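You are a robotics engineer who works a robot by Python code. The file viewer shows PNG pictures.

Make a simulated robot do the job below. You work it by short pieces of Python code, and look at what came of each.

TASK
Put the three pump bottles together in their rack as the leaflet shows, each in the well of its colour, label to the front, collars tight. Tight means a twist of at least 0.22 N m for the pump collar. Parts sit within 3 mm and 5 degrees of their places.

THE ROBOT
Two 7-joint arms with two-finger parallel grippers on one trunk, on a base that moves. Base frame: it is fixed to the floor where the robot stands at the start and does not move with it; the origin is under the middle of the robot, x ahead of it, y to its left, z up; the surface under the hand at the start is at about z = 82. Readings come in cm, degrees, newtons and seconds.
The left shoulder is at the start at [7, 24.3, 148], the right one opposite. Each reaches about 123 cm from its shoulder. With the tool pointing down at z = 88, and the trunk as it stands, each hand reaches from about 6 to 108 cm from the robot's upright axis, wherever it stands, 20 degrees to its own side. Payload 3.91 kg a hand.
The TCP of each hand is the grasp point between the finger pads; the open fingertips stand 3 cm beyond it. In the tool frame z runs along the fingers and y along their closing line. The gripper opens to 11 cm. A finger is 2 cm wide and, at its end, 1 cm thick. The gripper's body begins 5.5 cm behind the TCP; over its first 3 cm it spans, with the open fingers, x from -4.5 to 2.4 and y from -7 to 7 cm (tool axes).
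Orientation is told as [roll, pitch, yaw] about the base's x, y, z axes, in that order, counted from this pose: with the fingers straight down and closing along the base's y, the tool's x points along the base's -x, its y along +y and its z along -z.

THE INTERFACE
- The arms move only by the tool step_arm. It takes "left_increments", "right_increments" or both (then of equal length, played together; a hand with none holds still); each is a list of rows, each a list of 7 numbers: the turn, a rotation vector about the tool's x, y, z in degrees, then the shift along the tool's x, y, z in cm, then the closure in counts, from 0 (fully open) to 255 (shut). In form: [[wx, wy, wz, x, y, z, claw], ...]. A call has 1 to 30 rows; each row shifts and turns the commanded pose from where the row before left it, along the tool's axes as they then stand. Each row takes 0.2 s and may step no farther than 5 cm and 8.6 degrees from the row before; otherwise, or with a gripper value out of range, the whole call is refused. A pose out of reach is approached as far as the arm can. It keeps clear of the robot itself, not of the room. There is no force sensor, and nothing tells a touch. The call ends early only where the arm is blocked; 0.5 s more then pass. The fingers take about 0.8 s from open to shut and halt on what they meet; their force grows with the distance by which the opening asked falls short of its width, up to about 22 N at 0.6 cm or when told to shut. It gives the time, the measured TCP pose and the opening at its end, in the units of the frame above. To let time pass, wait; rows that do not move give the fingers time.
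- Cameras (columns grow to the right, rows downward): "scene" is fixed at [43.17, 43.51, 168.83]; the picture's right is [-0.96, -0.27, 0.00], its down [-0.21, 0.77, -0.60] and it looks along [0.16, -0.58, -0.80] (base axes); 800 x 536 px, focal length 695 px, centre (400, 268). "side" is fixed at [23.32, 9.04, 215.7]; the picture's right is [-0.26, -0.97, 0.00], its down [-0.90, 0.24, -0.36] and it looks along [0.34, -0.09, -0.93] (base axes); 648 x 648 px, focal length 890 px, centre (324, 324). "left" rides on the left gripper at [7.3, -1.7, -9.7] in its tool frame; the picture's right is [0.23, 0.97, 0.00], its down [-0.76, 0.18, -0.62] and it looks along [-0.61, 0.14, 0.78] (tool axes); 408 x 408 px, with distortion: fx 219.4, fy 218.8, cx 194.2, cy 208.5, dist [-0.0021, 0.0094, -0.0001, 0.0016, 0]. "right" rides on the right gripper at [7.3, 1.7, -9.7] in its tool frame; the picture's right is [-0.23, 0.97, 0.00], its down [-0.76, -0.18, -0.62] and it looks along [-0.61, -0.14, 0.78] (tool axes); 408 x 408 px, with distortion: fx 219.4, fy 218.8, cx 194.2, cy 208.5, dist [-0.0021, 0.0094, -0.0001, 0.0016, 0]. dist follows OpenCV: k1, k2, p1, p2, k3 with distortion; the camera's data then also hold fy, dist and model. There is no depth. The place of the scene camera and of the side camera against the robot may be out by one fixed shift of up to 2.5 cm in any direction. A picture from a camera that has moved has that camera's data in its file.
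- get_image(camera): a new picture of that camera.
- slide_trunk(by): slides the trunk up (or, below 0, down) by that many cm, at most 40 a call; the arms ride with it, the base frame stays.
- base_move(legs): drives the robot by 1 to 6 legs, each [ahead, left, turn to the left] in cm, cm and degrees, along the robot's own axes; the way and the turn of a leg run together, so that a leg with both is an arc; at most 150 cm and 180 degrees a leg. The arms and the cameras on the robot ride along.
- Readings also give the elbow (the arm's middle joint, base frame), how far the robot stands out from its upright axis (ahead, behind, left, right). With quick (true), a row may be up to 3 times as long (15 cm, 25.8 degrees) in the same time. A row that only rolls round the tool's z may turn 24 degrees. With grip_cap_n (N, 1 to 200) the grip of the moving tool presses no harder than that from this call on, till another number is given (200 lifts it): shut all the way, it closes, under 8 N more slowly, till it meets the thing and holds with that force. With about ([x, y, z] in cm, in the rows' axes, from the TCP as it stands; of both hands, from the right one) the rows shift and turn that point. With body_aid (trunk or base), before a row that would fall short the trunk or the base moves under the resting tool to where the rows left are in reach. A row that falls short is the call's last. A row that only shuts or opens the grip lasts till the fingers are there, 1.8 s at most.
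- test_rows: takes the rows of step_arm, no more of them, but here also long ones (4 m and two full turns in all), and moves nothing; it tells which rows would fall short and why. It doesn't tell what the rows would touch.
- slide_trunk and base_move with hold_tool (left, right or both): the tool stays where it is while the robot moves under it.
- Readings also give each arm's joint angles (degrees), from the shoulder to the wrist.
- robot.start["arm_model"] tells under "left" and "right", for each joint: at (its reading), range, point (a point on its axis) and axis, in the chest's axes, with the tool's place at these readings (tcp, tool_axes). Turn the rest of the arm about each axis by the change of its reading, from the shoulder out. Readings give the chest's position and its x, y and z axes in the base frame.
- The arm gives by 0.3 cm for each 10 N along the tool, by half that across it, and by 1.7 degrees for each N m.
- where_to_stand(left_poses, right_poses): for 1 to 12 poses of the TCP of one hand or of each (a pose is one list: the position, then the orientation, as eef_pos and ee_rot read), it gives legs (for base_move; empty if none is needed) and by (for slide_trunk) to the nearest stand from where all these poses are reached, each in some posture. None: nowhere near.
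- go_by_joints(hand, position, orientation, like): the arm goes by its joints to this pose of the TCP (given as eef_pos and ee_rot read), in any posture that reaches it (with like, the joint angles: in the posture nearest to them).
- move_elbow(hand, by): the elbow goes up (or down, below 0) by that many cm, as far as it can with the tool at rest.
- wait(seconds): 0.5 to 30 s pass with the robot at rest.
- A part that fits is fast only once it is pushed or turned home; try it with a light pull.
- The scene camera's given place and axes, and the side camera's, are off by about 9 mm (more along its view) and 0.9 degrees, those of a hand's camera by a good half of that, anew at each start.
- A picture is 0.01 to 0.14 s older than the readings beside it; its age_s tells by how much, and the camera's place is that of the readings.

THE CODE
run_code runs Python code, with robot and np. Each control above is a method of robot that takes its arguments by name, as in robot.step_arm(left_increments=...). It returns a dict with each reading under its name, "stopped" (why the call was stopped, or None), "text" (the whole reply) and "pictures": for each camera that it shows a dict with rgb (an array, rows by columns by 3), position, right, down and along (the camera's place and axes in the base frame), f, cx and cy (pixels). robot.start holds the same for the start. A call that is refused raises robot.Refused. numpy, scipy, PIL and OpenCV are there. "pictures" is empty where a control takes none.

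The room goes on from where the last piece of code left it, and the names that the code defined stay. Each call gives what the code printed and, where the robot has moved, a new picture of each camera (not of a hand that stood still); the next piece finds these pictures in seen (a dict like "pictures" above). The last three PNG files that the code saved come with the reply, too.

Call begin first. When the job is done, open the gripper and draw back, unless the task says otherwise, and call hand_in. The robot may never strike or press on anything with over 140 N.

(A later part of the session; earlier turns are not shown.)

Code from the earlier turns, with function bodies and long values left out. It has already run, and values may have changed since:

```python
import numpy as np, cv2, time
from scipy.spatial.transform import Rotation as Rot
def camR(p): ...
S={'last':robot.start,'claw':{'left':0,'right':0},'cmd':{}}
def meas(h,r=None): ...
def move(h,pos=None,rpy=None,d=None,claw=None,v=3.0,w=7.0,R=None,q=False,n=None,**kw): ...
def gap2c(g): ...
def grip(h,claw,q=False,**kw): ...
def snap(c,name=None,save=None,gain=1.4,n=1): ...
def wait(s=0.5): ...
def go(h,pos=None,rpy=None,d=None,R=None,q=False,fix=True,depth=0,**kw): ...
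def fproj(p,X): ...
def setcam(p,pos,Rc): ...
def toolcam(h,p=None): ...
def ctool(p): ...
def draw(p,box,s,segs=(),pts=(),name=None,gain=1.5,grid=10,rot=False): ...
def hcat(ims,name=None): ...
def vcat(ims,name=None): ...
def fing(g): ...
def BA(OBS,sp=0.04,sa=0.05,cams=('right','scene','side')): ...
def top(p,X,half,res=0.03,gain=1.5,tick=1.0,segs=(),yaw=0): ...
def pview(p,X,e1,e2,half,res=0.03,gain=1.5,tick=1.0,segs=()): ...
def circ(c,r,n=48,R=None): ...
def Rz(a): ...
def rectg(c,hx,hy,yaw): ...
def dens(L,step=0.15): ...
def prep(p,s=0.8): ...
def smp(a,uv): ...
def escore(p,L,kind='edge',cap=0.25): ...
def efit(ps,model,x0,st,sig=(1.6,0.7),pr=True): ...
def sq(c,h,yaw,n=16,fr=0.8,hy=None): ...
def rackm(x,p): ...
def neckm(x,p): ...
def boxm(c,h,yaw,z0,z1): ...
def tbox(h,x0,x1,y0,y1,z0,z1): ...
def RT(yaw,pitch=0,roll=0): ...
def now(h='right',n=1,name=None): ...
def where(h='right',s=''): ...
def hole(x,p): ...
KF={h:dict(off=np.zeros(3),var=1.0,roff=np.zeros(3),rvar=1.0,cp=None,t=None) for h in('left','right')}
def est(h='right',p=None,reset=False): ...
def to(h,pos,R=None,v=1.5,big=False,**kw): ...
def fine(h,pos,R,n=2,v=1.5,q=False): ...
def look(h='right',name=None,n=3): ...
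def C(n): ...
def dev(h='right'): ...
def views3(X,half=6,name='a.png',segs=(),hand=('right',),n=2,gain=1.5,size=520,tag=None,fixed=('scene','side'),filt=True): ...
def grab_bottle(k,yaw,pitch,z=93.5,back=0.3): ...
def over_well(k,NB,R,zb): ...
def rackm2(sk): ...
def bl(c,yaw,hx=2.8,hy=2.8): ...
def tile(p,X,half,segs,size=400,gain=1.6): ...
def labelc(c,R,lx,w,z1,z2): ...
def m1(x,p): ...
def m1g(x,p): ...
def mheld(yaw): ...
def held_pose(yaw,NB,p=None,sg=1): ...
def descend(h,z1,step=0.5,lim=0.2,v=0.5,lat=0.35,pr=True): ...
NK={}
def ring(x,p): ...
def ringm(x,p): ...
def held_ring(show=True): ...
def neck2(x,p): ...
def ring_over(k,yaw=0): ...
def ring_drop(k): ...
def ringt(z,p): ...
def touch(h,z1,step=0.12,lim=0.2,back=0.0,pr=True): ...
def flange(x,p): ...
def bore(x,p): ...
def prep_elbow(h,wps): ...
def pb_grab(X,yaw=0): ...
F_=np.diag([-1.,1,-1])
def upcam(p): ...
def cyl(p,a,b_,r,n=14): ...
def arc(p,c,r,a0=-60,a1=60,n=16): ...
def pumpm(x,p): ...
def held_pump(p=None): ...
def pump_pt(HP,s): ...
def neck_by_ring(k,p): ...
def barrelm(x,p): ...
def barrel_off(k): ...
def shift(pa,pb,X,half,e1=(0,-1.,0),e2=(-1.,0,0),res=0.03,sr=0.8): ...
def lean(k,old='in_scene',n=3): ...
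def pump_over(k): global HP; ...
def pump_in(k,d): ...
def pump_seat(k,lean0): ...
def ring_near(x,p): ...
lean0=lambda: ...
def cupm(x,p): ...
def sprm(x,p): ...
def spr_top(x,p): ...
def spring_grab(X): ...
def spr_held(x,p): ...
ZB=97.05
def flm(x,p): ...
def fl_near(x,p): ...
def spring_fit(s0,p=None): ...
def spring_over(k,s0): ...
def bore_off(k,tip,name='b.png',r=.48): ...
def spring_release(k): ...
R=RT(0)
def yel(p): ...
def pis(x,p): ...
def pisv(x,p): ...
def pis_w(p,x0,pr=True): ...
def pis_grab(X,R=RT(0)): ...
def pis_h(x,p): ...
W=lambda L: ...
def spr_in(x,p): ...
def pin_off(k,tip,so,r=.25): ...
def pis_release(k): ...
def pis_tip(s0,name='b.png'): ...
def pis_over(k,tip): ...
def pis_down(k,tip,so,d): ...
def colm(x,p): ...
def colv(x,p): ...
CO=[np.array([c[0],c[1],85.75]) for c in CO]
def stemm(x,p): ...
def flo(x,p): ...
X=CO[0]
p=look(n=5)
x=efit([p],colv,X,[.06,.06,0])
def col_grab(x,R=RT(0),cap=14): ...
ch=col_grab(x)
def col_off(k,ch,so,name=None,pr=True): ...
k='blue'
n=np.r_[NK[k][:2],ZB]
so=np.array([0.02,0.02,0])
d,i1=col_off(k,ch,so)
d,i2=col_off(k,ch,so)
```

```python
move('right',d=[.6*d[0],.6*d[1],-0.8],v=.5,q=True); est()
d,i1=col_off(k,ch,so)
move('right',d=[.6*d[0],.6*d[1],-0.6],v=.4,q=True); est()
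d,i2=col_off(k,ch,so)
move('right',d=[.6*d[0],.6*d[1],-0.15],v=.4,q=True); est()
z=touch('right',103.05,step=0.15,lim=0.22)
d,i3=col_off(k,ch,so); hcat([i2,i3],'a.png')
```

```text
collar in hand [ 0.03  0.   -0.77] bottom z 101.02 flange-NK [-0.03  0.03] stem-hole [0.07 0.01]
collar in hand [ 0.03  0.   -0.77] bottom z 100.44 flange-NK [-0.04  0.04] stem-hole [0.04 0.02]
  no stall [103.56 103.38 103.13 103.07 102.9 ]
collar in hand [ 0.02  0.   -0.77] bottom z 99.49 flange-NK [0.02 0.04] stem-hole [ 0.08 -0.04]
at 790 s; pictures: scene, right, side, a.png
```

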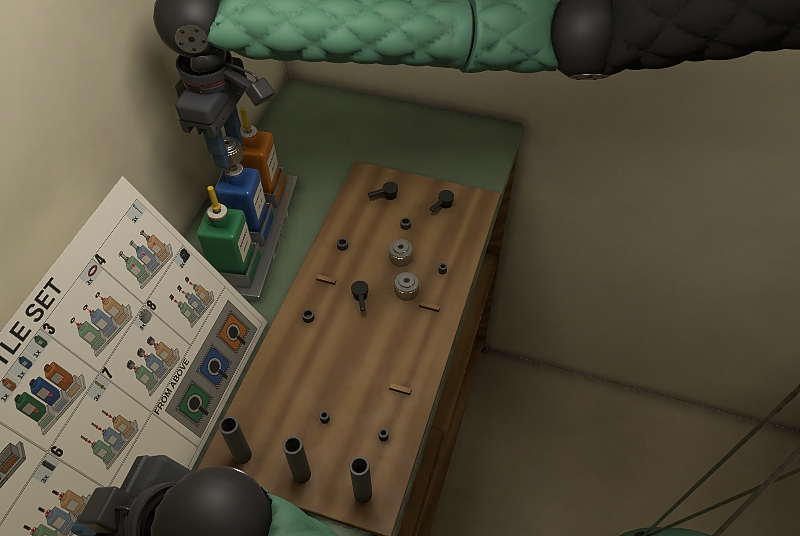

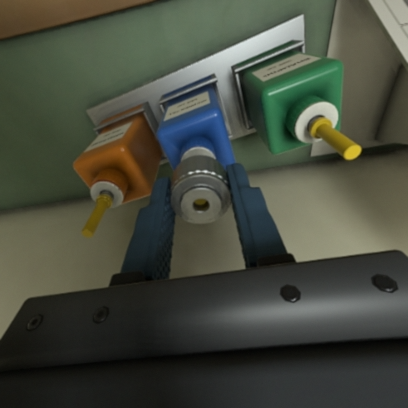

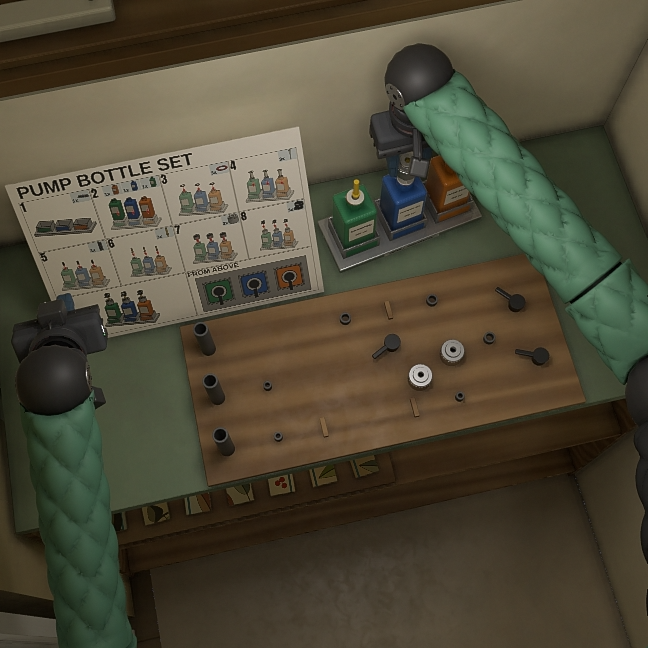

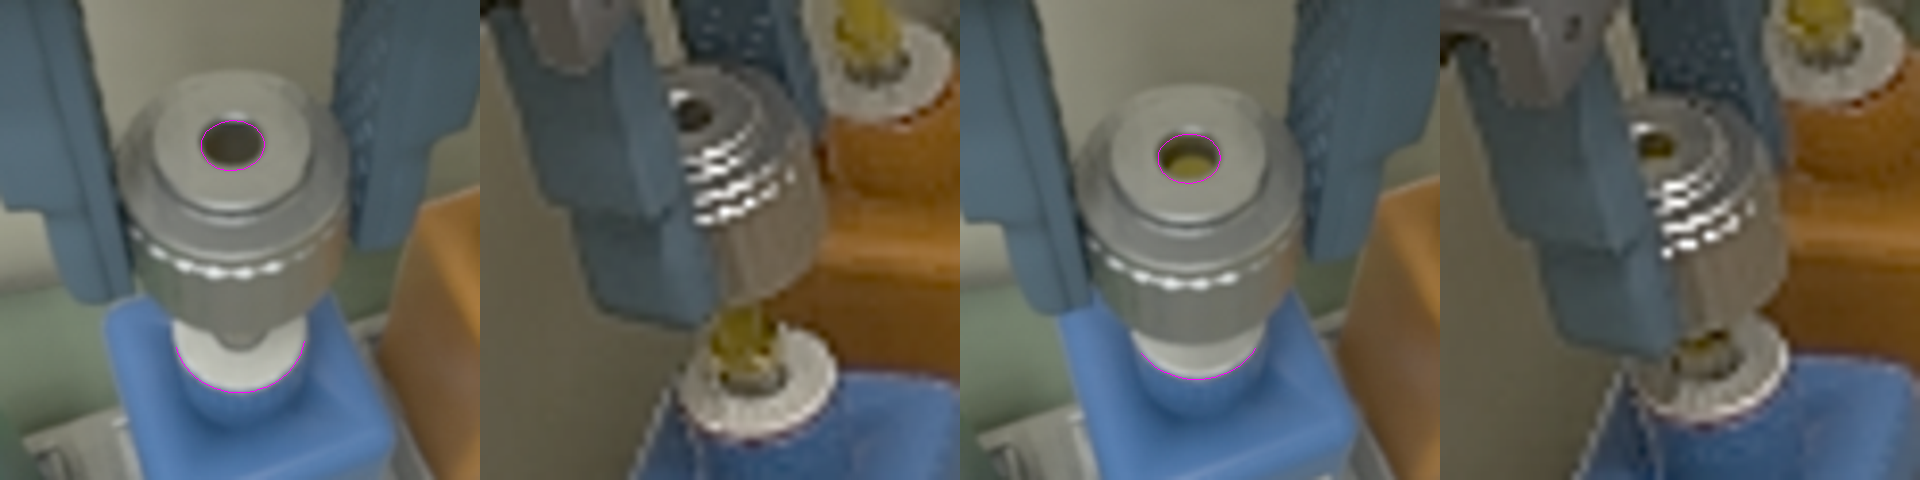

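```python
move('right',d=[.04,-.02,-0.2],v=.4,q=True); est()
z=touch('right',101.6,step=0.3,lim=0.25)
d,i1=col_off(k,ch,so)
if z is None:
    z=touch('right',98.9,step=0.15,lim=0.22)
def col_view(k,ch,size=480,gain=1.6):
    p=snap('right',n=6); u=upcam(p); c=efit([u],colv,ch,[.03,.03,0],sig=(1.,.7),pr=False); t,Rt=ctool(p); m,mR=meas('right'); t=(t+m)/2
    print('tool',t,'collar in hand',c,'gap',S['last']['right_finger_gap'])
    n=np.r_[NK[k][:2],ZB]; q=C(snap('scene',n=6))
    return hcat([tile(u,[0,0,-1.2],4.2,[circ(c,.47)],size=size,gain=gain),tile(q,n+[0,0,.5],4.2,[],size=size)])
i2=col_view(k,ch); hcat([i1,i2],'a.png')
```

```text
no stall [102.44 102.16 101.85 101.55]
collar in hand [ 0.02  0.   -0.77] bottom z 98.06 flange-NK [-0.02  0.06] stem-hole [-0.02 -0.03]
  stall [101.49 101.21 101.15 100.91 100.84 100.65 100.51 100.41 100.25 100.1  100.07 100.07] [-0.04 -0.07  0.33] [0.2 0.  0.1]
tool [ 88.23 -18.79 100.09] collar in hand [ 0.02 -0.   -0.77] gap 3.51
at 800 s; pictures: scene, right, side, a.png
```

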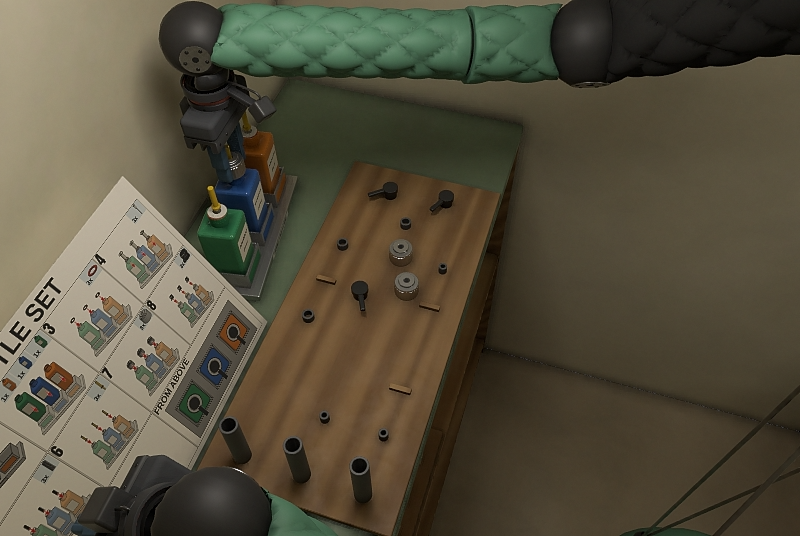

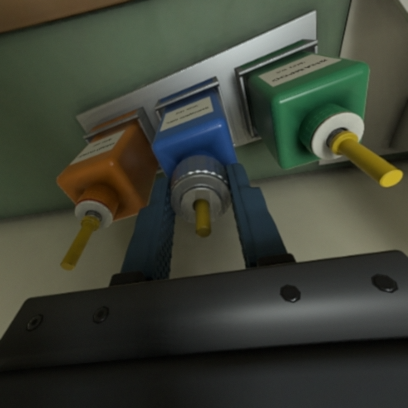

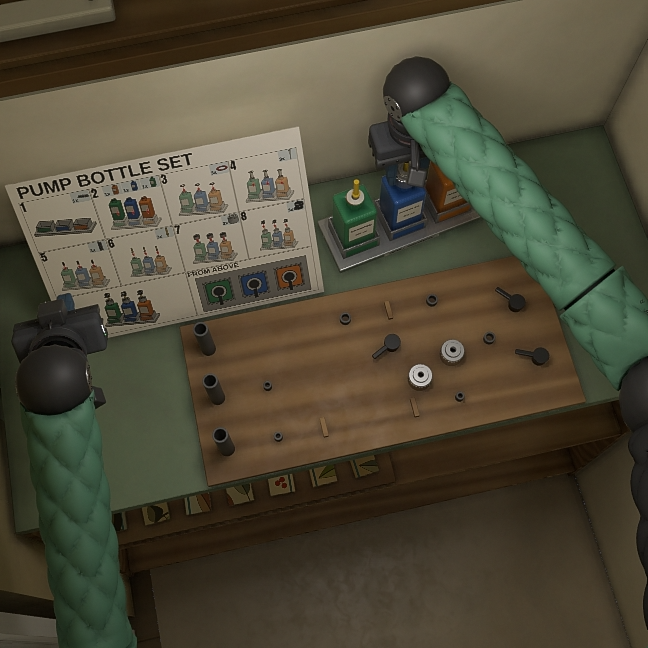

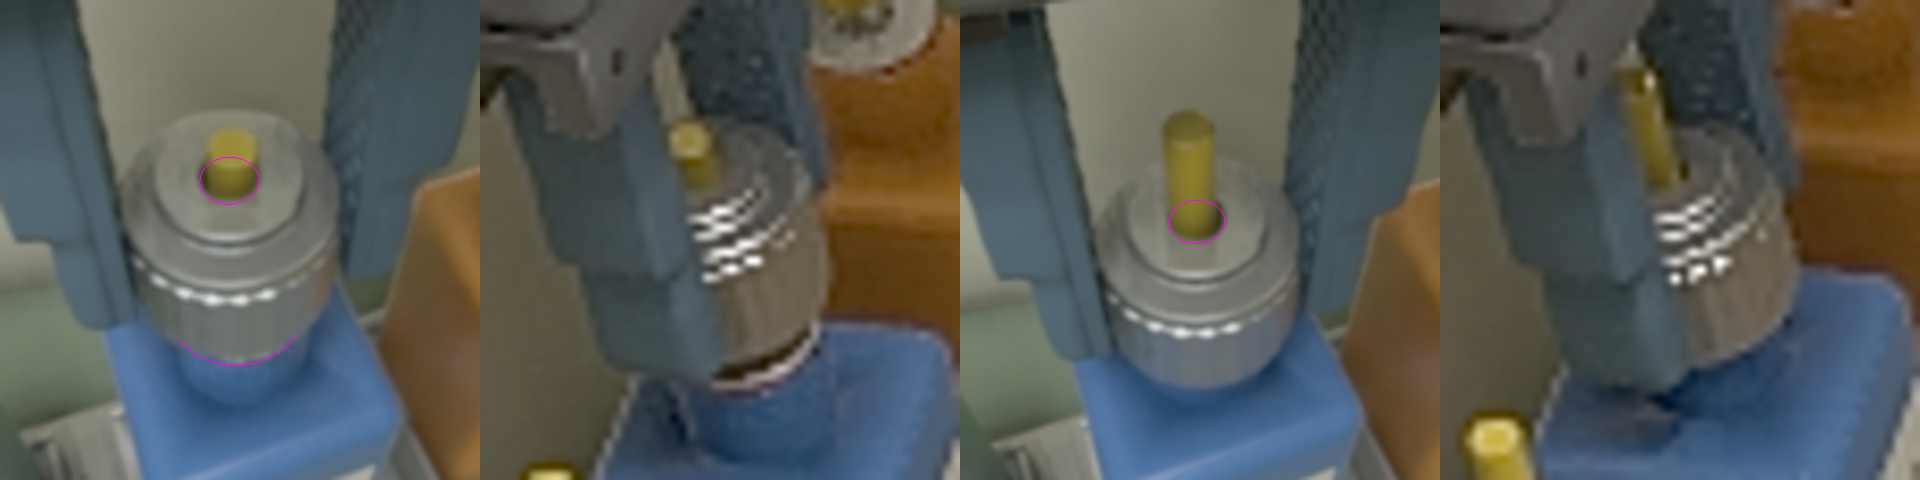

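```python
RC=np.array([88.15,-18.73,83.0]); RKL=RC+Rz(7.9)@[-4.3,12.6,0]; RKR=RC+Rz(7.9)@[-4.3,-12.6,0]
def rack_chk():
    a=shift(C('ref_sd'),C(snap('side',n=3)),RKL,1.8); q=C(snap('scene',n=3)); b=shift(C('ref_sc'),q,RKL,1.8); c=shift(C('ref_sc'),q,RKR,1.8)
    return ' rack L(side) %s %s L(scene) %s %s R(scene) %s %s'%(a[0][:2],a[1],b[0][:2],b[1],c[0][:2],c[1])
SC=dict(yaw=0.)
def sc_init(yaw=0.):
    cp,cR=S['cmd']['right']; SC.update(yaw=yaw,R0=Rz(-yaw)@cR,tot=0.)
def stemtop(u,c,z0):
    m=lambda x,p:[(circ(x[:3],.39,24),'edge')]
    best=None
    for zz in (z0-.25,z0,z0+.25):
        x=efit([u,yel(u)],m,[c[0],c[1],zz],[0,.03,.06],sig=(1.2,.7),pr=False); s=escore(prep(yel(u),.7),circ(x,.39,24))
        if best is None or s>best[0]: best=(s,x)
    return best[1]
def sc_state(tag='',rack=True,z0=None):
    global ch
    p=snap('right',n=4); t,Rt=ctool(p); m,mR=meas('right'); cp,cR=S['cmd']['right']; t=(t+m)/2; u=upcam(p)
    dv=t-cp-KF['right']['off']; dr=Rot.from_matrix(Rt@cR.T).as_rotvec(degrees=True)-KF['right']['roff']
    cz=efit([u],colv,ch,[0,.03,.05],sig=(1.2,.7),pr=False)
    s=stemtop(u,cz,SC.get('st',2.2)+cz[2]); SC['st']=s[2]-cz[2]; SC['u']=u; SC['cz']=cz; SC['s']=s; SC['t']=t; SC['dv']=dv; SC['dr']=dr
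    print(f"{tag} yaw {SC['yaw']:.0f} tot {SC['tot']:.0f} z {t[2]:.2f} dev",dv,dr,'col',cz[1:],f"top {t[2]+cz[2]:.2f} stem out {SC['st']:.2f} gap {S['last']['right_finger_gap']}",rack_chk() if rack else '')
def turn(dy,dz=0.,dxy=(0,0),w=6,held=True,**kw):
    SC['yaw']+=dy
    if held: SC['tot']-=dy
    move('right',d=[dxy[0],dxy[1],dz],R=Rz(SC['yaw'])@SC['R0'],w=w,q=True,**kw)
def sc_tile(size=400):
    u=SC['u']; return tile(u,[0,0,-1.0],4.2,[circ(SC['cz'],.47),circ(SC['s'],.39)],size=size)
sc_init(); sc_state('rest'); ims=[sc_tile()]
move('right',d=[0,0,-.12],q=True); sc_state('press')
for i in range(2): turn(30); sc_state('back')
ims.append(sc_tile())
for i in range(4):
    turn(-30,-0.02); sc_state('fwd')
    if i%2: ims.append(sc_tile())
hcat(ims,'a.png')
```

```text
rest yaw 0 tot 0 z 100.09 dev [-0.02 -0.02  0.02] [0.05 0.08 0.06] col [-0.   -0.82] top 99.27 stem out 2.22 gap 3.51  rack L(side) [0. 0.] 0.99 L(scene) [0. 0.] 0.98 R(scene) [-0.01 -0.01] 0.86
press yaw 0 tot 0 z 100.06 dev [0.01 0.05 0.12] [0.2  0.   0.17] col [-0.   -0.81] top 99.25 stem out 2.22 gap 3.51  rack L(side) [0. 0.] 0.99 L(scene) [0. 0.] 0.98 R(scene) [-0.01 -0.01] 0.85
back yaw 30 tot -30 z 100.03 dev [-0.03 -0.04  0.09] [ 0.48  0.09 -0.28] col [-0.02 -0.87] top 99.16 stem out 2.28 gap 3.47  rack L(side) [0. 0.] 0.99 L(scene) [0. 0.] 0.98 R(scene) [-0.01 -0.01] 0.86
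back yaw 60 tot -60 z 100.04 dev [-0.04  0.03  0.09] [0.18 0.26 0.12] col [-0.   -0.62] top 99.41 stem out 2.22 gap 3.47  rack L(side) [0. 0.] 0.99 L(scene) [0. 0.] 0.98 R(scene) [-0. -0.] 0.9
fwd yaw 30 tot -30 z 99.98 dev [-0.04 -0.08  0.06] [ 0.39 -0.05  0.03] col [-0.   -0.63] top 99.35 stem out 2.22 gap 3.47  rack L(side) [0. 0.] 0.99 L(scene) [0. 0.] 0.98 R(scene) [-0.02  0.06] 0.86
fwd yaw 0 tot 0 z 100.05 dev [-0.12 -0.04  0.15] [0.26 0.04 0.19] col [-0.   -0.65] top 99.40 stem out 2.25 gap 3.47  rack L(side) [0. 0.] 0.99 L(scene) [0. 0.] 0.98 R(scene) [-0.02  0.06] 0.85
fwd yaw -30 tot 30 z 100.03 dev [-0.01 -0.12  0.14] [0.08 0.41 0.05] col [-0.   -0.66] top 99.37 stem out 2.25 gap 3.47  rack L(side) [0. 0.] 0.99 L(scene) [0. 0.] 0.98 R(scene) [-0.02  0.06] 0.83
fwd yaw -60 tot 60 z 100.01 dev [-0.03 -0.02  0.15] [0.12 0.37 0.2 ] col [-0.   -0.67] top 99.34 stem out 2.25 gap 3.47  rack L(side) [0. 0.] 0.99 L(scene) [0. 0.] 0.98 R(scene) [-0.03  0.06] 0.82
at 809 s; pictures: scene, right, side, a.png
```

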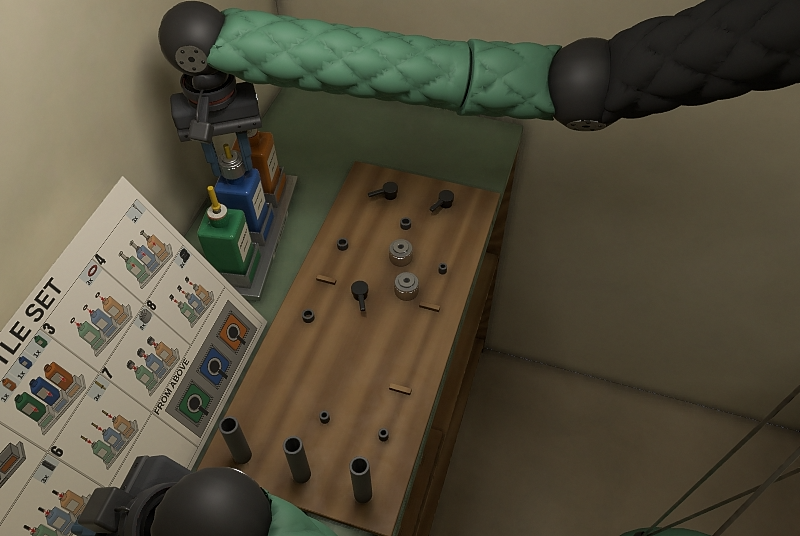

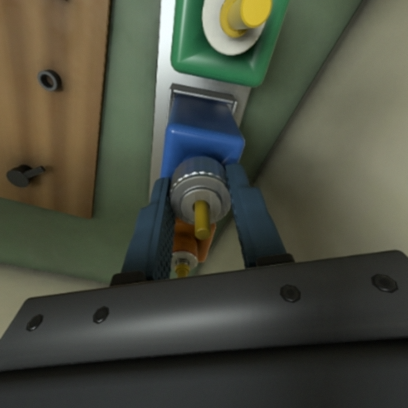

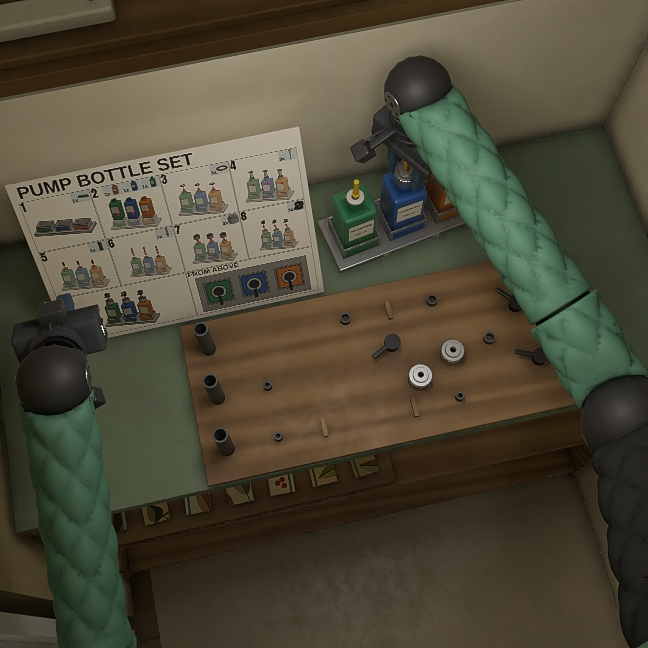

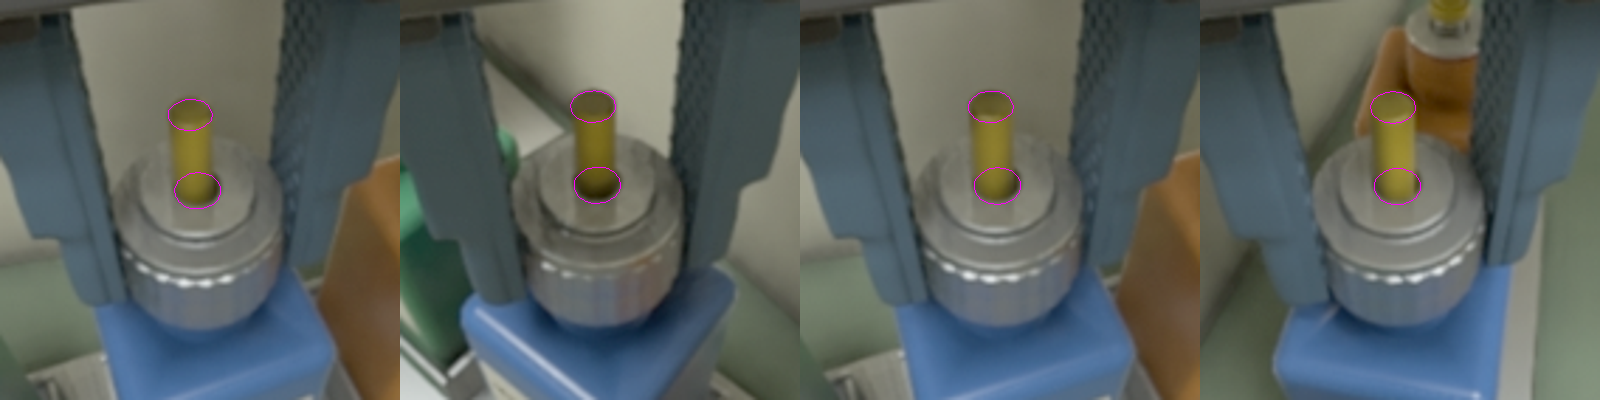

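```python
def rawcam():
    "hand picture placed by the raw pose (mean of the two readings)"
    p=snap('right',n=4); t,Rt=ctool(p); m,mR=meas('right'); t=(t+m)/2; tc=toolcam('right',p)
    q=setcam(p,t+Rt@tc['position'],Rt@camR(tc).T); q['tool']=(t,Rt); q['done']=True; return q
def col_w(P_,x0):
    x=efit(P_,colv,x0,[.05,.05,.06],sig=(1.4,.7),pr=False)
    m=lambda x,p:[(circ(x[:3],.39,24),'edge')]+[(L,'edge') for L in cyl(p,x[:3],np.array(x[:3])-[0,0,1.5],.375,8)]
    best=None
    for dz in(-.3,0,.3):
        s=efit([yel(p) for p in P_],m,[x[0],x[1],x[2]+SC.get('st',2.2)+dz],[.04,.04,.06],sig=(1.4,.7),pr=False); sc=sum(escore(prep(yel(p),.7),circ(s,.39,24)) for p in P_)
        if best is None or sc>best[0]: best=(sc,s)
    s=best[1]; SC['st']=s[2]-x[2]; return x,s
def regrip(k,ztop,y1=60,cap=14,dzt=0.77,close=True):
    "opens, turns back to y1, centres on the collar and grips again"
    n=NK[k]
    grip('right',gap2c(4.7),q=True); wait(.5); pa=rawcam()
    turn(y1-SC['yaw'],held=False,w=15); pb=rawcam()
    x,s=col_w([pa,pb],[n[0],n[1],ztop]); print(f"free: tot {SC['tot']:.0f} collar",x-[n[0],n[1],0],'stem',s-[n[0],n[1],0],rack_chk())
    SC['ims']=[tile(p,x,3.2,[L for L,_ in colv(x,p)]+[circ(s,.39)],size=400) for p in(pa,pb)]
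    t=(pa['tool'][0]+pb['tool'][0])/2
    e=np.r_[x[:2],x[2]+dzt]-t; SC['e']=e
    if close:
        move('right',d=np.clip(e,-.3,.3)*[.7,.7,1],q=True); est(reset=True); grip('right',255,q=True,grip_cap_n=cap); wait(.5)
    return x,s
x,s=regrip('blue',99.3); ims=SC['ims']; print(SC['e'])
ch=np.array([0,0,-.77]); sc_state('grip',rack=False)
move('right',d=[0,0,-.12],q=True)
for i in range(4):
    turn(-30,-0.03); sc_state('fwd',rack=i==3)
x,s=regrip('blue',x[2]-.1,close=False); hcat(ims+SC['ims'],'a.png')
```

```text
free: tot 60 collar [-0.14  0.05 99.29] stem [ -0.15   0.07 101.52]  rack L(side) [0. 0.] 0.99 L(scene) [0. 0.] 0.98 R(scene) [-0. -0.] 0.9
[-0.07 -0.04  0.1 ]
grip yaw 60 tot 60 z 100.02 dev [0.15 0.04 0.04] [0.17 0.44 0.16] col [-0.   -0.77] top 99.25 stem out 2.31 gap 3.46 
fwd yaw 30 tot 90 z 100.04 dev [0.02 0.01 0.21] [-0.07 -0.1   0.44] col [-0.   -0.77] top 99.27 stem out 2.31 gap 3.46 
fwd yaw 0 tot 120 z 100.03 dev [-0.05  0.06  0.22] [-0.02 -0.14  0.25] col [-0.01 -0.77] top 99.26 stem out 2.33 gap 3.48 
fwd yaw -30 tot 150 z 99.97 dev [-0.04  0.04  0.2 ] [-0.05  0.06  0.03] col [ 0.   -0.78] top 99.20 stem out 2.29 gap 3.46 
fwd yaw -60 tot 180 z 99.91 dev [-0.07 -0.02  0.16] [-0.15 -0.04  0.21] col [-0.   -0.78] top 99.13 stem out 2.31 gap 3.46  rack L(side) [0. 0.] 0.99 L(scene) [0. 0.] 0.98 R(scene) [-0.03  0.05] 0.82
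free: tot 180 collar [-0.1  -0.05 99.28] stem [ -0.15  -0.09 100.61]  rack L(side) [0. 0.] 0.99 L(scene) [0. 0.] 0.98 R(scene) [-0.01 -0.01] 0.91
at 823 s; pictures: scene, right, side, a.png
```

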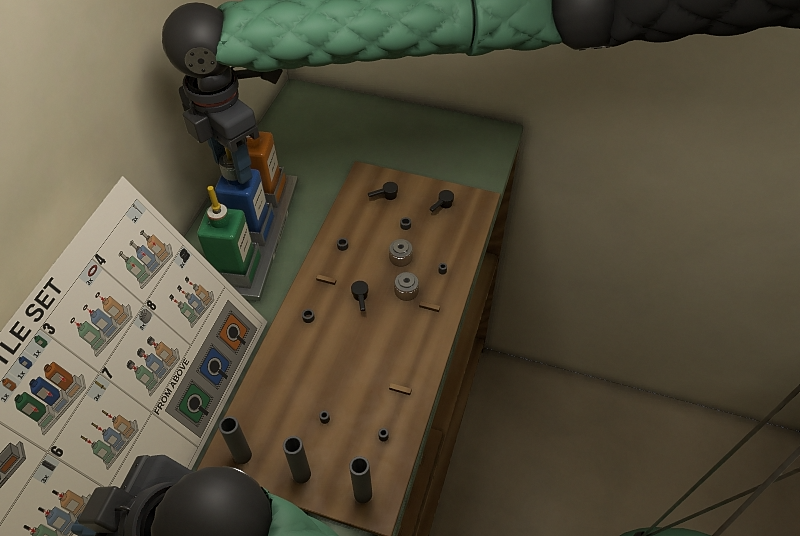

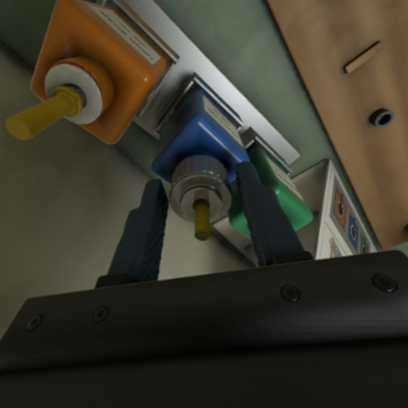

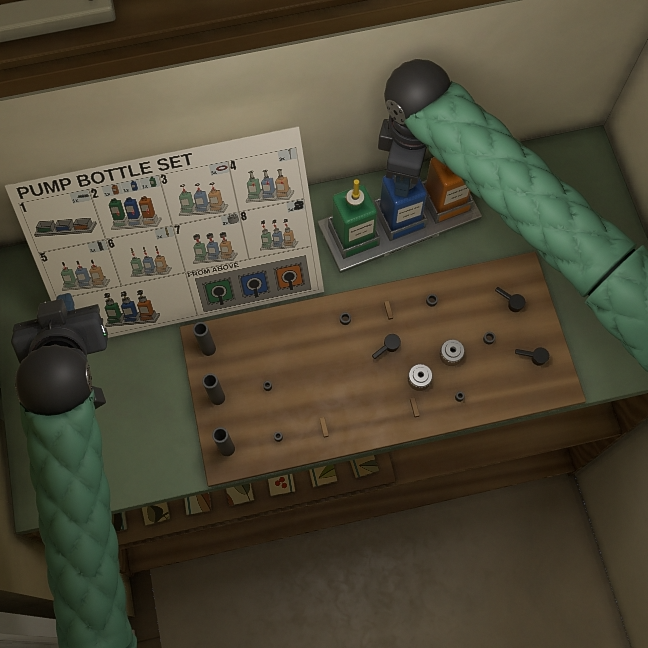

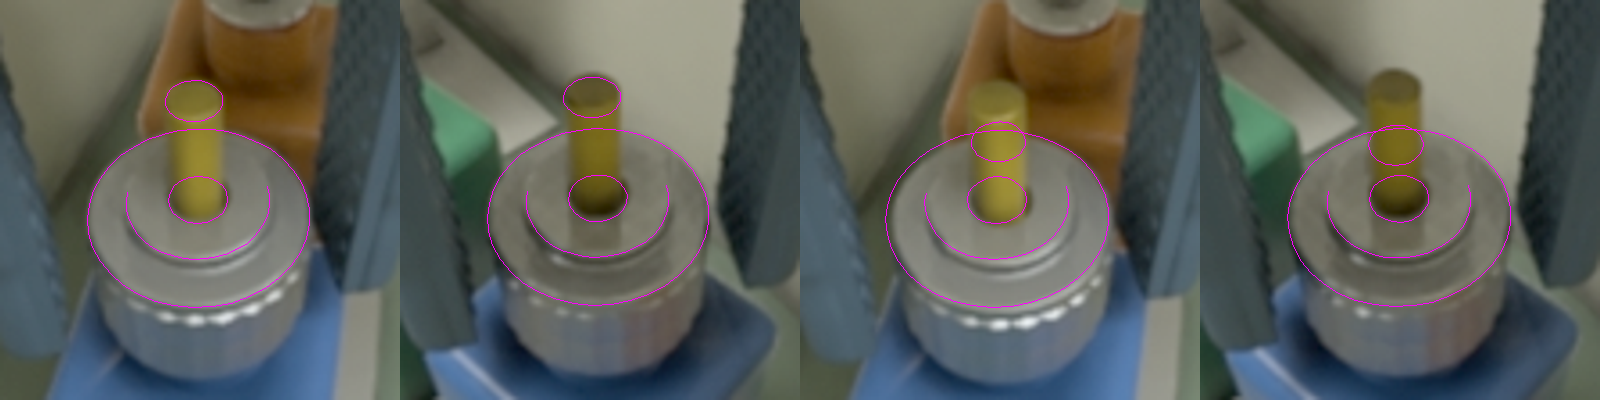

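```python
def col_w(P_,x0):
    cs=[]
    for p in P_:
        cs.append(efit([p],colv,x0,[.05,.05,0],sig=(1.6,.7),pr=False))
    obs=[(p,fproj(p,c)) for p,c in zip(P_,cs)]
    A=np.zeros((3,3));b=np.zeros(3)
    for p,c in zip(P_,cs):
        v=c-p['position']; v/=np.linalg.norm(v); M=np.eye(3)-np.outer(v,v); A+=M; b+=M@c
    x=np.linalg.solve(A,b)
    # stem top: walk up the stem's axis in each view to where the yellow ends
    hs=[]
    for p,c in zip(P_,cs):
        m=lambda y,p:[(arc(p,[c[0]+y[0],c[1]+y[1],c[2]+y[2]],.385,100,260,14),'edge')]
        q=prep(yel(p),.8); v=c-p['position']; sd=np.array([-v[1],v[0]]); sd/=np.linalg.norm(sd)
        best=max((escore(q,m([*(sd*a),h],p)[0][0],cap=.6),h,a) for h in np.arange(1.9,4.0,.02) for a in np.arange(-.16,.17,.04))
        hs.append(best[1]*(p['position'][2]-x[2])/(p['position'][2]-c[2]))
    SC['hs']=np.round(hs,2); SC['st']=np.mean(hs); return x,x+[0,0,np.mean(hs)]
LOG=[]
def regrip(k,ztop,y1=60,cap=14,dzt=0.77,close=True):
    n=NK[k]
    grip('right',gap2c(4.7),q=True); wait(.5); pa=rawcam(); q=C(snap('scene',n=6))
    turn(y1-SC['yaw'],held=False,w=15); pb=rawcam()
    x,s=col_w([pa,pb],[n[0],n[1],ztop]); print(f"free: tot {SC['tot']:.0f} collar",x-[n[0],n[1],0],'stem out',SC['hs'],rack_chk())
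    SC['ims']=[tile(p,x,3.2,[L for L,_ in colv(x,p)]+[circ(s,.39)],size=400) for p in(pa,pb)]; LOG.append(dict(k=k,tot=SC['tot'],pa=pa,pb=pb,q=q,x=x,hs=SC['hs']))
    t=(pa['tool'][0]+pb['tool'][0])/2
    SC['e']=np.r_[x[:2],x[2]+dzt]-t
    if close: reclose(cap)
    return x,s
def reclose(cap=14):
    move('right',d=np.clip(SC['e'],-.3,.3)*[.7,.7,1],q=True); est(reset=True); grip('right',255,q=True,grip_cap_n=cap); wait(.5)
def stroke(press=.12,dz=-.03,n=4,dy=-30):
    sc_state('grip',rack=False); move('right',d=[0,0,-press],q=True)
    for i in range(n): turn(dy,dz); sc_state('fwd',rack=i==n-1)
SC['st']=2.25; SC['e']=np.array([0.03,-0.03,0.15])
reclose(); stroke(); x,s=regrip('blue',99.1); ims=SC['ims']
stroke(); x,s=regrip('blue',x[2]-.1,close=False); hcat(ims+SC['ims'],'a.png')
hcat([tile(L['q'],NK['blue']+[0,0,2],4,[],size=500) for L in LOG],'b.png')
```

```text
grip yaw 60 tot 180 z 99.92 dev [-0.    0.12 -0.03] [-0.04  0.2   0.06] col [-0.02 -0.96] top 98.96 stem out 2.49 gap 3.46 
fwd yaw 30 tot 210 z 99.88 dev [-0.07  0.02  0.08] [-0.17 -0.08  0.34] col [-0.02 -0.97] top 98.91 stem out 2.48 gap 3.46 
fwd yaw 0 tot 240 z 99.78 dev [-0.01 -0.11  0.01] [-0.17 -0.29  0.04] col [-0.03 -0.98] top 98.80 stem out 2.50 gap 3.46 
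fwd yaw -30 tot 270 z 99.74 dev [-0.   -0.08 -0.01] [-0.41 -0.11  0.08] col [-0.02 -0.98] top 98.76 stem out 2.48 gap 3.46 
fwd yaw -60 tot 300 z 99.74 dev [-0.07 -0.03  0.03] [-0.4   0.16  0.06] col [-0.03 -0.98] top 98.76 stem out 2.48 gap 3.46  rack L(side) [0. 0.] 0.99 L(scene) [0. 0.] 0.97 R(scene) [-0.03  0.05] 0.82
free: tot 300 collar [-0.09  0.07 99.02] stem out [3.33 2.48]  rack L(side) [0. 0.] 0.99 L(scene) [0. 0.] 0.98 R(scene) [-0.01 -0.01] 0.9
grip yaw 60 tot 300 z 99.93 dev [ 0.02 -0.03  0.02] [0.16 0.14 0.08] col [-0.   -0.79] top 99.14 stem out 2.49 gap 3.46 
fwd yaw 30 tot 330 z 99.78 dev [ 0.03 -0.02  0.02] [0.04 0.01 0.09] col [ 0.   -0.78] top 99.00 stem out 2.49 gap 3.46 
fwd yaw 0 tot 360 z 99.78 dev [0.02 0.   0.05] [ 0.25 -0.25  0.1 ] col [-0.   -0.79] top 98.99 stem out 2.52 gap 3.46 
fwd yaw -30 tot 390 z 99.71 dev [-0.06  0.02  0.01] [-0.09 -0.26  0.13] col [ 0.   -0.78] top 98.92 stem out 2.50 gap 3.46 
fwd yaw -60 tot 420 z 99.68 dev [-0.01  0.03  0.01] [-0.14 -0.23  0.04] col [-0.   -0.78] top 98.90 stem out 2.49 gap 3.46  rack L(side) [0. 0.] 0.99 L(scene) [0. 0.] 0.98 R(scene) [-0.03  0.06] 0.81
free: tot 420 collar [-0.08  0.08 98.96] stem out [3.39 2.57]  rack L(side) [0. 0.] 0.99 L(scene) [0. 0.] 0.98 R(scene) [-0. -0.] 0.9
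at 846 s; pictures: scene, side, a.png, b.png
```

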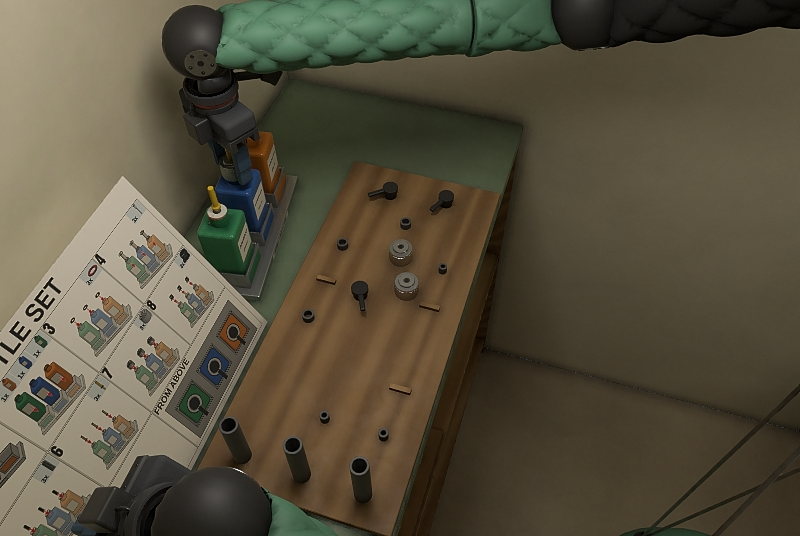

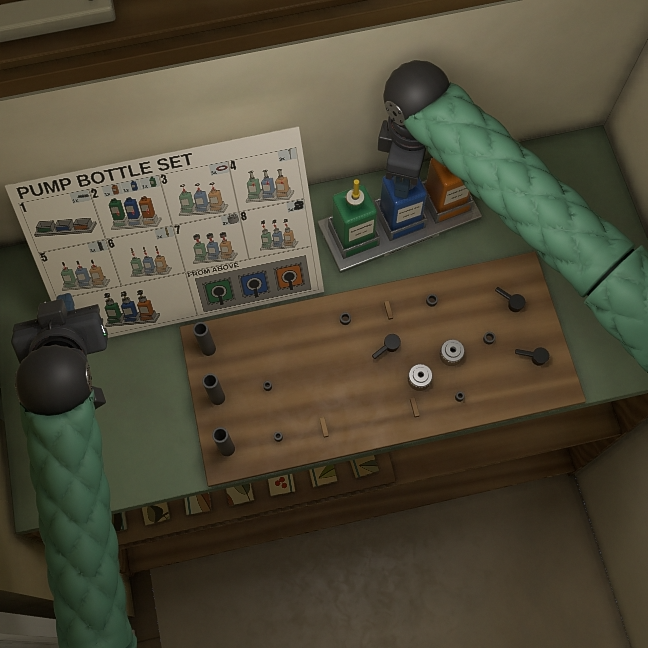

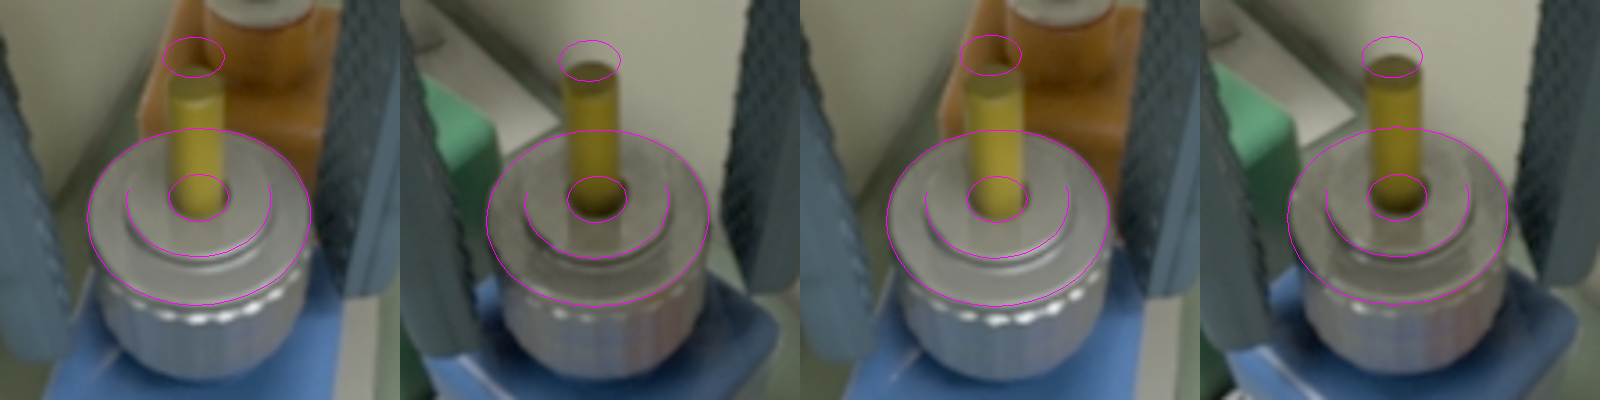

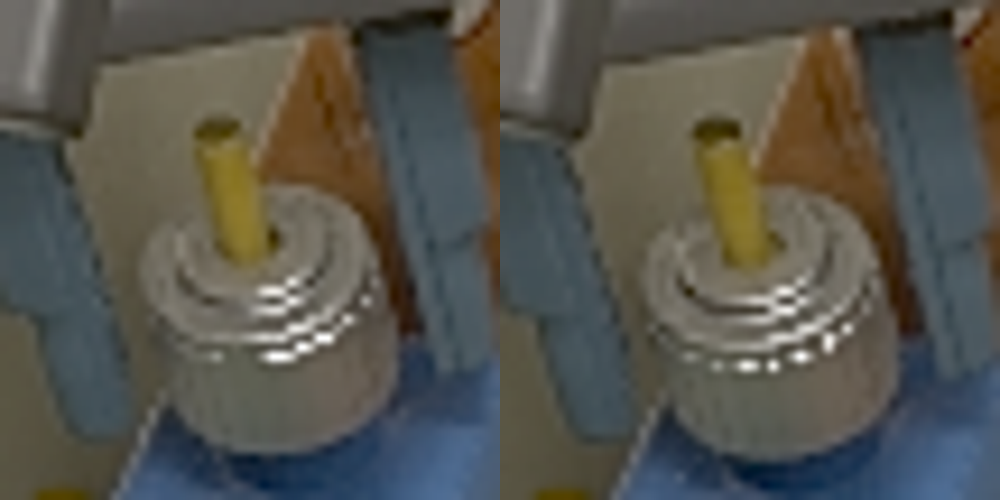

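```python
def rack_mv():
    a=shift(C('ref_sd'),C(snap('side',n=1)),RKL,1.8); b=shift(C('ref_sc'),C(snap('scene',n=1)),RKL,1.8)
    return a[0][:2] if a[1]>b[1] else b[0][:2]
def twist():
    p=snap('right'); t,Rt=ctool(p); m,mR=meas('right'); cp,cR=S['cmd']['right']
    r=0.75*Rot.from_matrix(Rt@cR.T).as_rotvec(degrees=True)+0.25*Rot.from_matrix(mR@cR.T).as_rotvec(degrees=True)
    return r[2]-KF['right']['roff'][2],(t+m)/2-cp-KF['right']['off']
def stroke2(y_end=-60,dy=-10,press=.04,lim=.6):
    if press: move('right',d=[0,0,-press],q=True)
    W=[];Z=[]
    while SC['yaw']+dy>=y_end-1e-6:
        turn(dy,0.3*dy/360,w=5); w,dv=twist(); r=rack_mv(); W.append(w); Z.append(dv[2])
        if np.abs(r).max()>0.08: print('RACK moved',r,'twist',np.round(W,2)); return 'rack'
        if w>lim: print('tot',SC['tot'],'yaw',SC['yaw'],'TWIST',np.round(W,2),'dz',np.round(Z,2)); return 'twist'
    print('tot',SC['tot'],'twist',np.round(W,2),'dz',np.round(Z,2),'gap',S['last']['right_finger_gap']); return None
reclose(); ims=[]
for i in range(3):
    why=stroke2()
    if why: break
    x,s=regrip('blue',x[2]-.1); ims.append(SC['ims'][1])
sc_state('now'); hcat(ims+[sc_tile()],'a.png')
```

```text
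tot 540.0 twist [ 0.08  0.09  0.07  0.01  0.11  0.05 -0.14  0.12  0.22  0.13  0.09  0.37] dz [0.11 0.16 0.11 0.16 0.12 0.13 0.12 0.13 0.1  0.02 0.06 0.1 ] gap 3.45
free: tot 540 collar [-0.05  0.01 98.76] stem out [3.67 2.66]  rack L(side) [0. 0.] 0.99 L(scene) [0. 0.] 0.97 R(scene) [-0.01 -0.01] 0.9
tot 660.0 twist [0.08 0.14 0.07 0.35 0.37 0.06 0.03 0.41 0.09 0.35 0.13 0.29] dz [0.1  0.2  0.15 0.12 0.08 0.16 0.18 0.16 0.02 0.16 0.16 0.17] gap 3.44
free: tot 660 collar [-0.08 -0.06 98.7 ] stem out [3.72 2.81]  rack L(side) [0. 0.] 0.99 L(scene) [0. 0.] 0.98 R(scene) [-0.01 -0.01] 0.89
tot 780.0 twist [ 0.18  0.48 -0.01  0.45  0.27  0.04  0.37  0.34  0.12  0.1   0.29  0.12] dz [-0.02 -0.01  0.09  0.14  0.08  0.02  0.02  0.06  0.16  0.17  0.06 -0.04] gap 3.45
free: tot 780 collar [-0.16  0.03 98.61] stem out [3.66 2.86]  rack L(side) [ 0. -0.] 0.99 L(scene) [0. 0.] 0.98 R(scene) [-0.01 -0.01] 0.89
now yaw 60 tot 780 z 99.50 dev [-0.03  0.02  0.04] [0.26 0.16 0.07] col [ 0.01 -0.82] top 98.67 stem out 2.87 gap 3.45  rack L(side) [0. 0.] 0.99 L(scene) [0. 0.] 0.98 R(scene) [-0.01 -0.01] 0.9
at 892 s; pictures: scene, right, side, a.png
```

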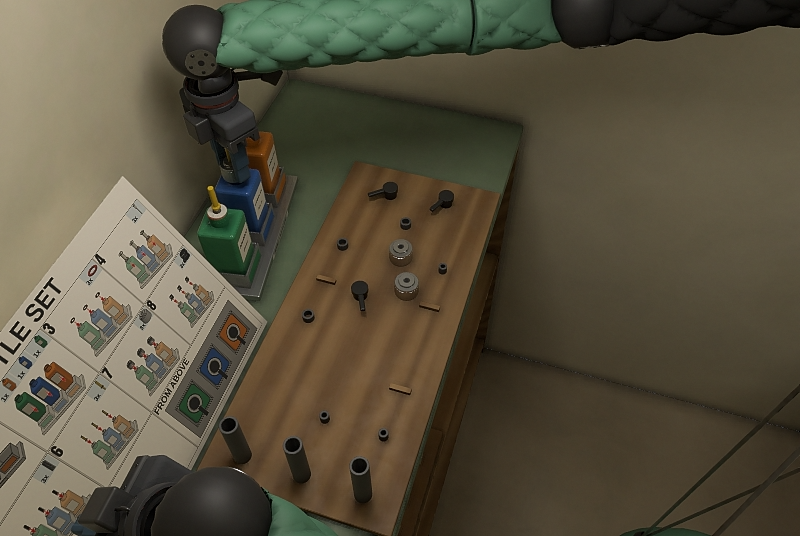

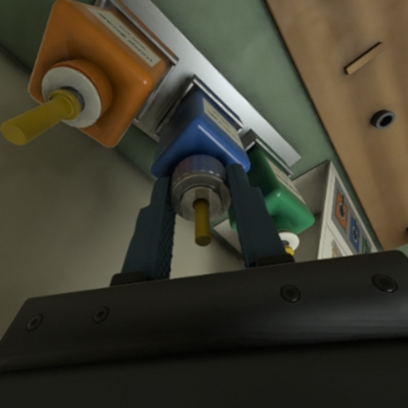

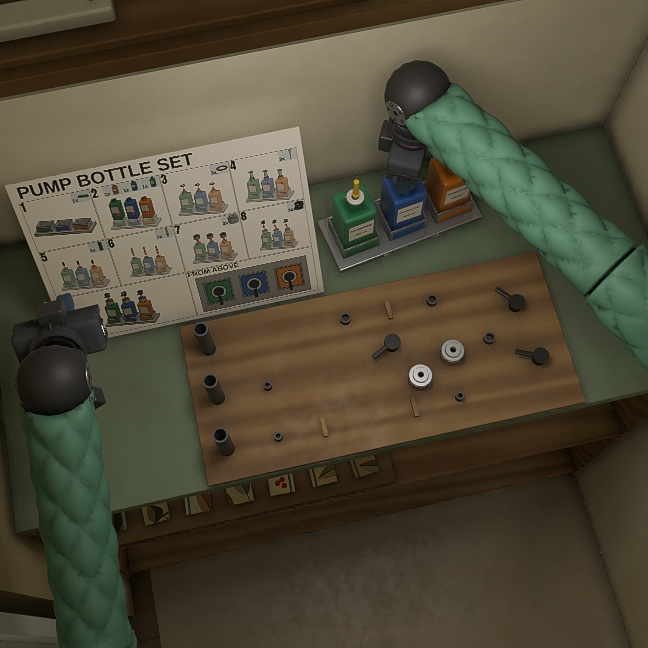

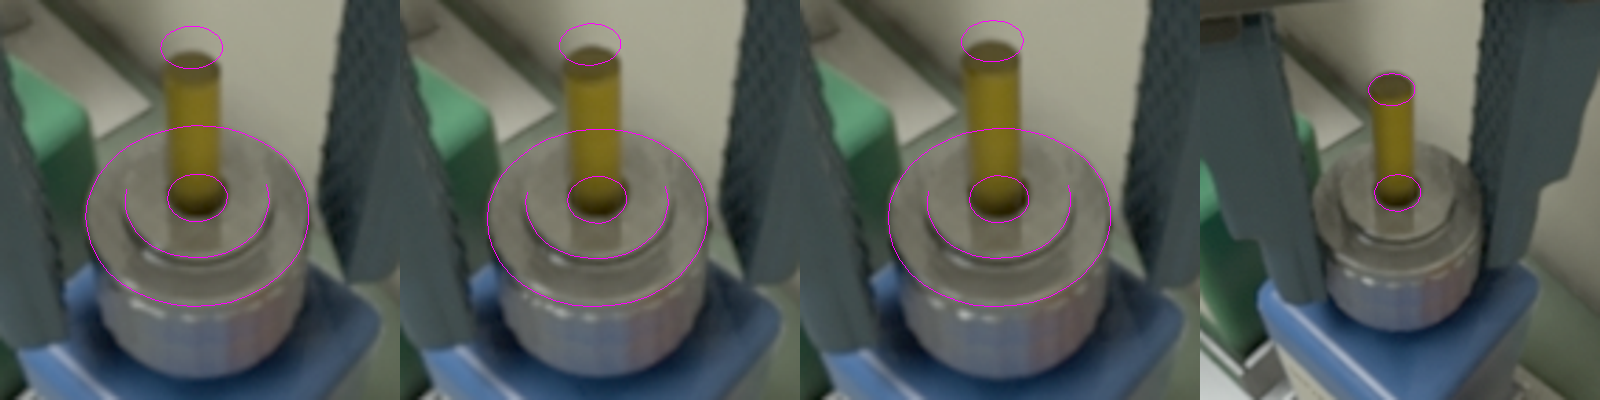

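```python
def stroke2(y_end=-60,dy=-10,press=.0,lim=.7,lim3=.48):
    if press: move('right',d=[0,0,-press],q=True)
    W=[];Z=[]
    while SC['yaw']+dy>=y_end-1e-6:
        turn(dy,0.32*dy/360,w=5); w,dv=twist(); r=rack_mv(); W.append(w); Z.append(dv[2])
        if np.abs(r).max()>0.08: print('RACK moved',r,'twist',np.round(W,2)); return 'rack'
        if w>lim or (len(W)>2 and np.mean(W[-3:])>lim3): print('tot',SC['tot'],'yaw',SC['yaw'],'TWIST',np.round(W,2),'dz',np.round(Z,2)); return 'twist'
    print('tot',SC['tot'],'twist',np.round(W,2),'mean',round(np.mean(W),2),'dz',round(np.mean(Z),2),'gap',S['last']['right_finger_gap']); return None
ims=[]
for i in range(3):
    why=stroke2()
    if why: break
    x,s=regrip('blue',x[2]-.1); ims.append(SC['ims'][1])
SC['st']=SC['hs'][1]; sc_state('now'); hcat(ims+[sc_tile()],'a.png')
```

```text
tot 900.0 twist [-0.11  0.12  0.04 -0.01  0.18 -0.09 -0.09 -0.05 -0.14  0.32  0.3  -0.18] mean 0.02 dz 0.06 gap 3.46
free: tot 900 collar [-0.12 -0.   98.56] stem out [3.78 2.96]  rack L(side) [ 0. -0.] 0.99 L(scene) [0. 0.] 0.98 R(scene) [-0.01 -0.01] 0.89
tot 1020.0 twist [-0.09 -0.01 -0.16 -0.13 -0.21  0.02  0.08 -0.07 -0.13 -0.08  0.08  0.53] mean -0.01 dz 0.07 gap 3.45
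free: tot 1020 collar [-0.09 -0.03 98.45] stem out [3.85 3.03]  rack L(side) [0. 0.] 0.99 L(scene) [0. 0.] 0.98 R(scene) [-0.01 -0.01] 0.89
tot 1100.0 yaw -20.0 TWIST [0.55 0.49 0.18 0.12 0.35 0.66 0.4  0.81] dz [0.03 0.06 0.08 0.06 0.1  0.08 0.08 0.03]
now yaw -20 tot 1100 z 99.22 dev [-0.19  0.01  0.03] [ 0.05 -0.09  0.8 ] col [ 0.01 -0.75] top 98.47 stem out 2.96 gap 3.47  rack L(side) [0. 0.] 0.99 L(scene) [0. 0.] 0.98 R(scene) [-0.03  0.06] 0.84
at 928 s; pictures: scene, right, side, a.png
```

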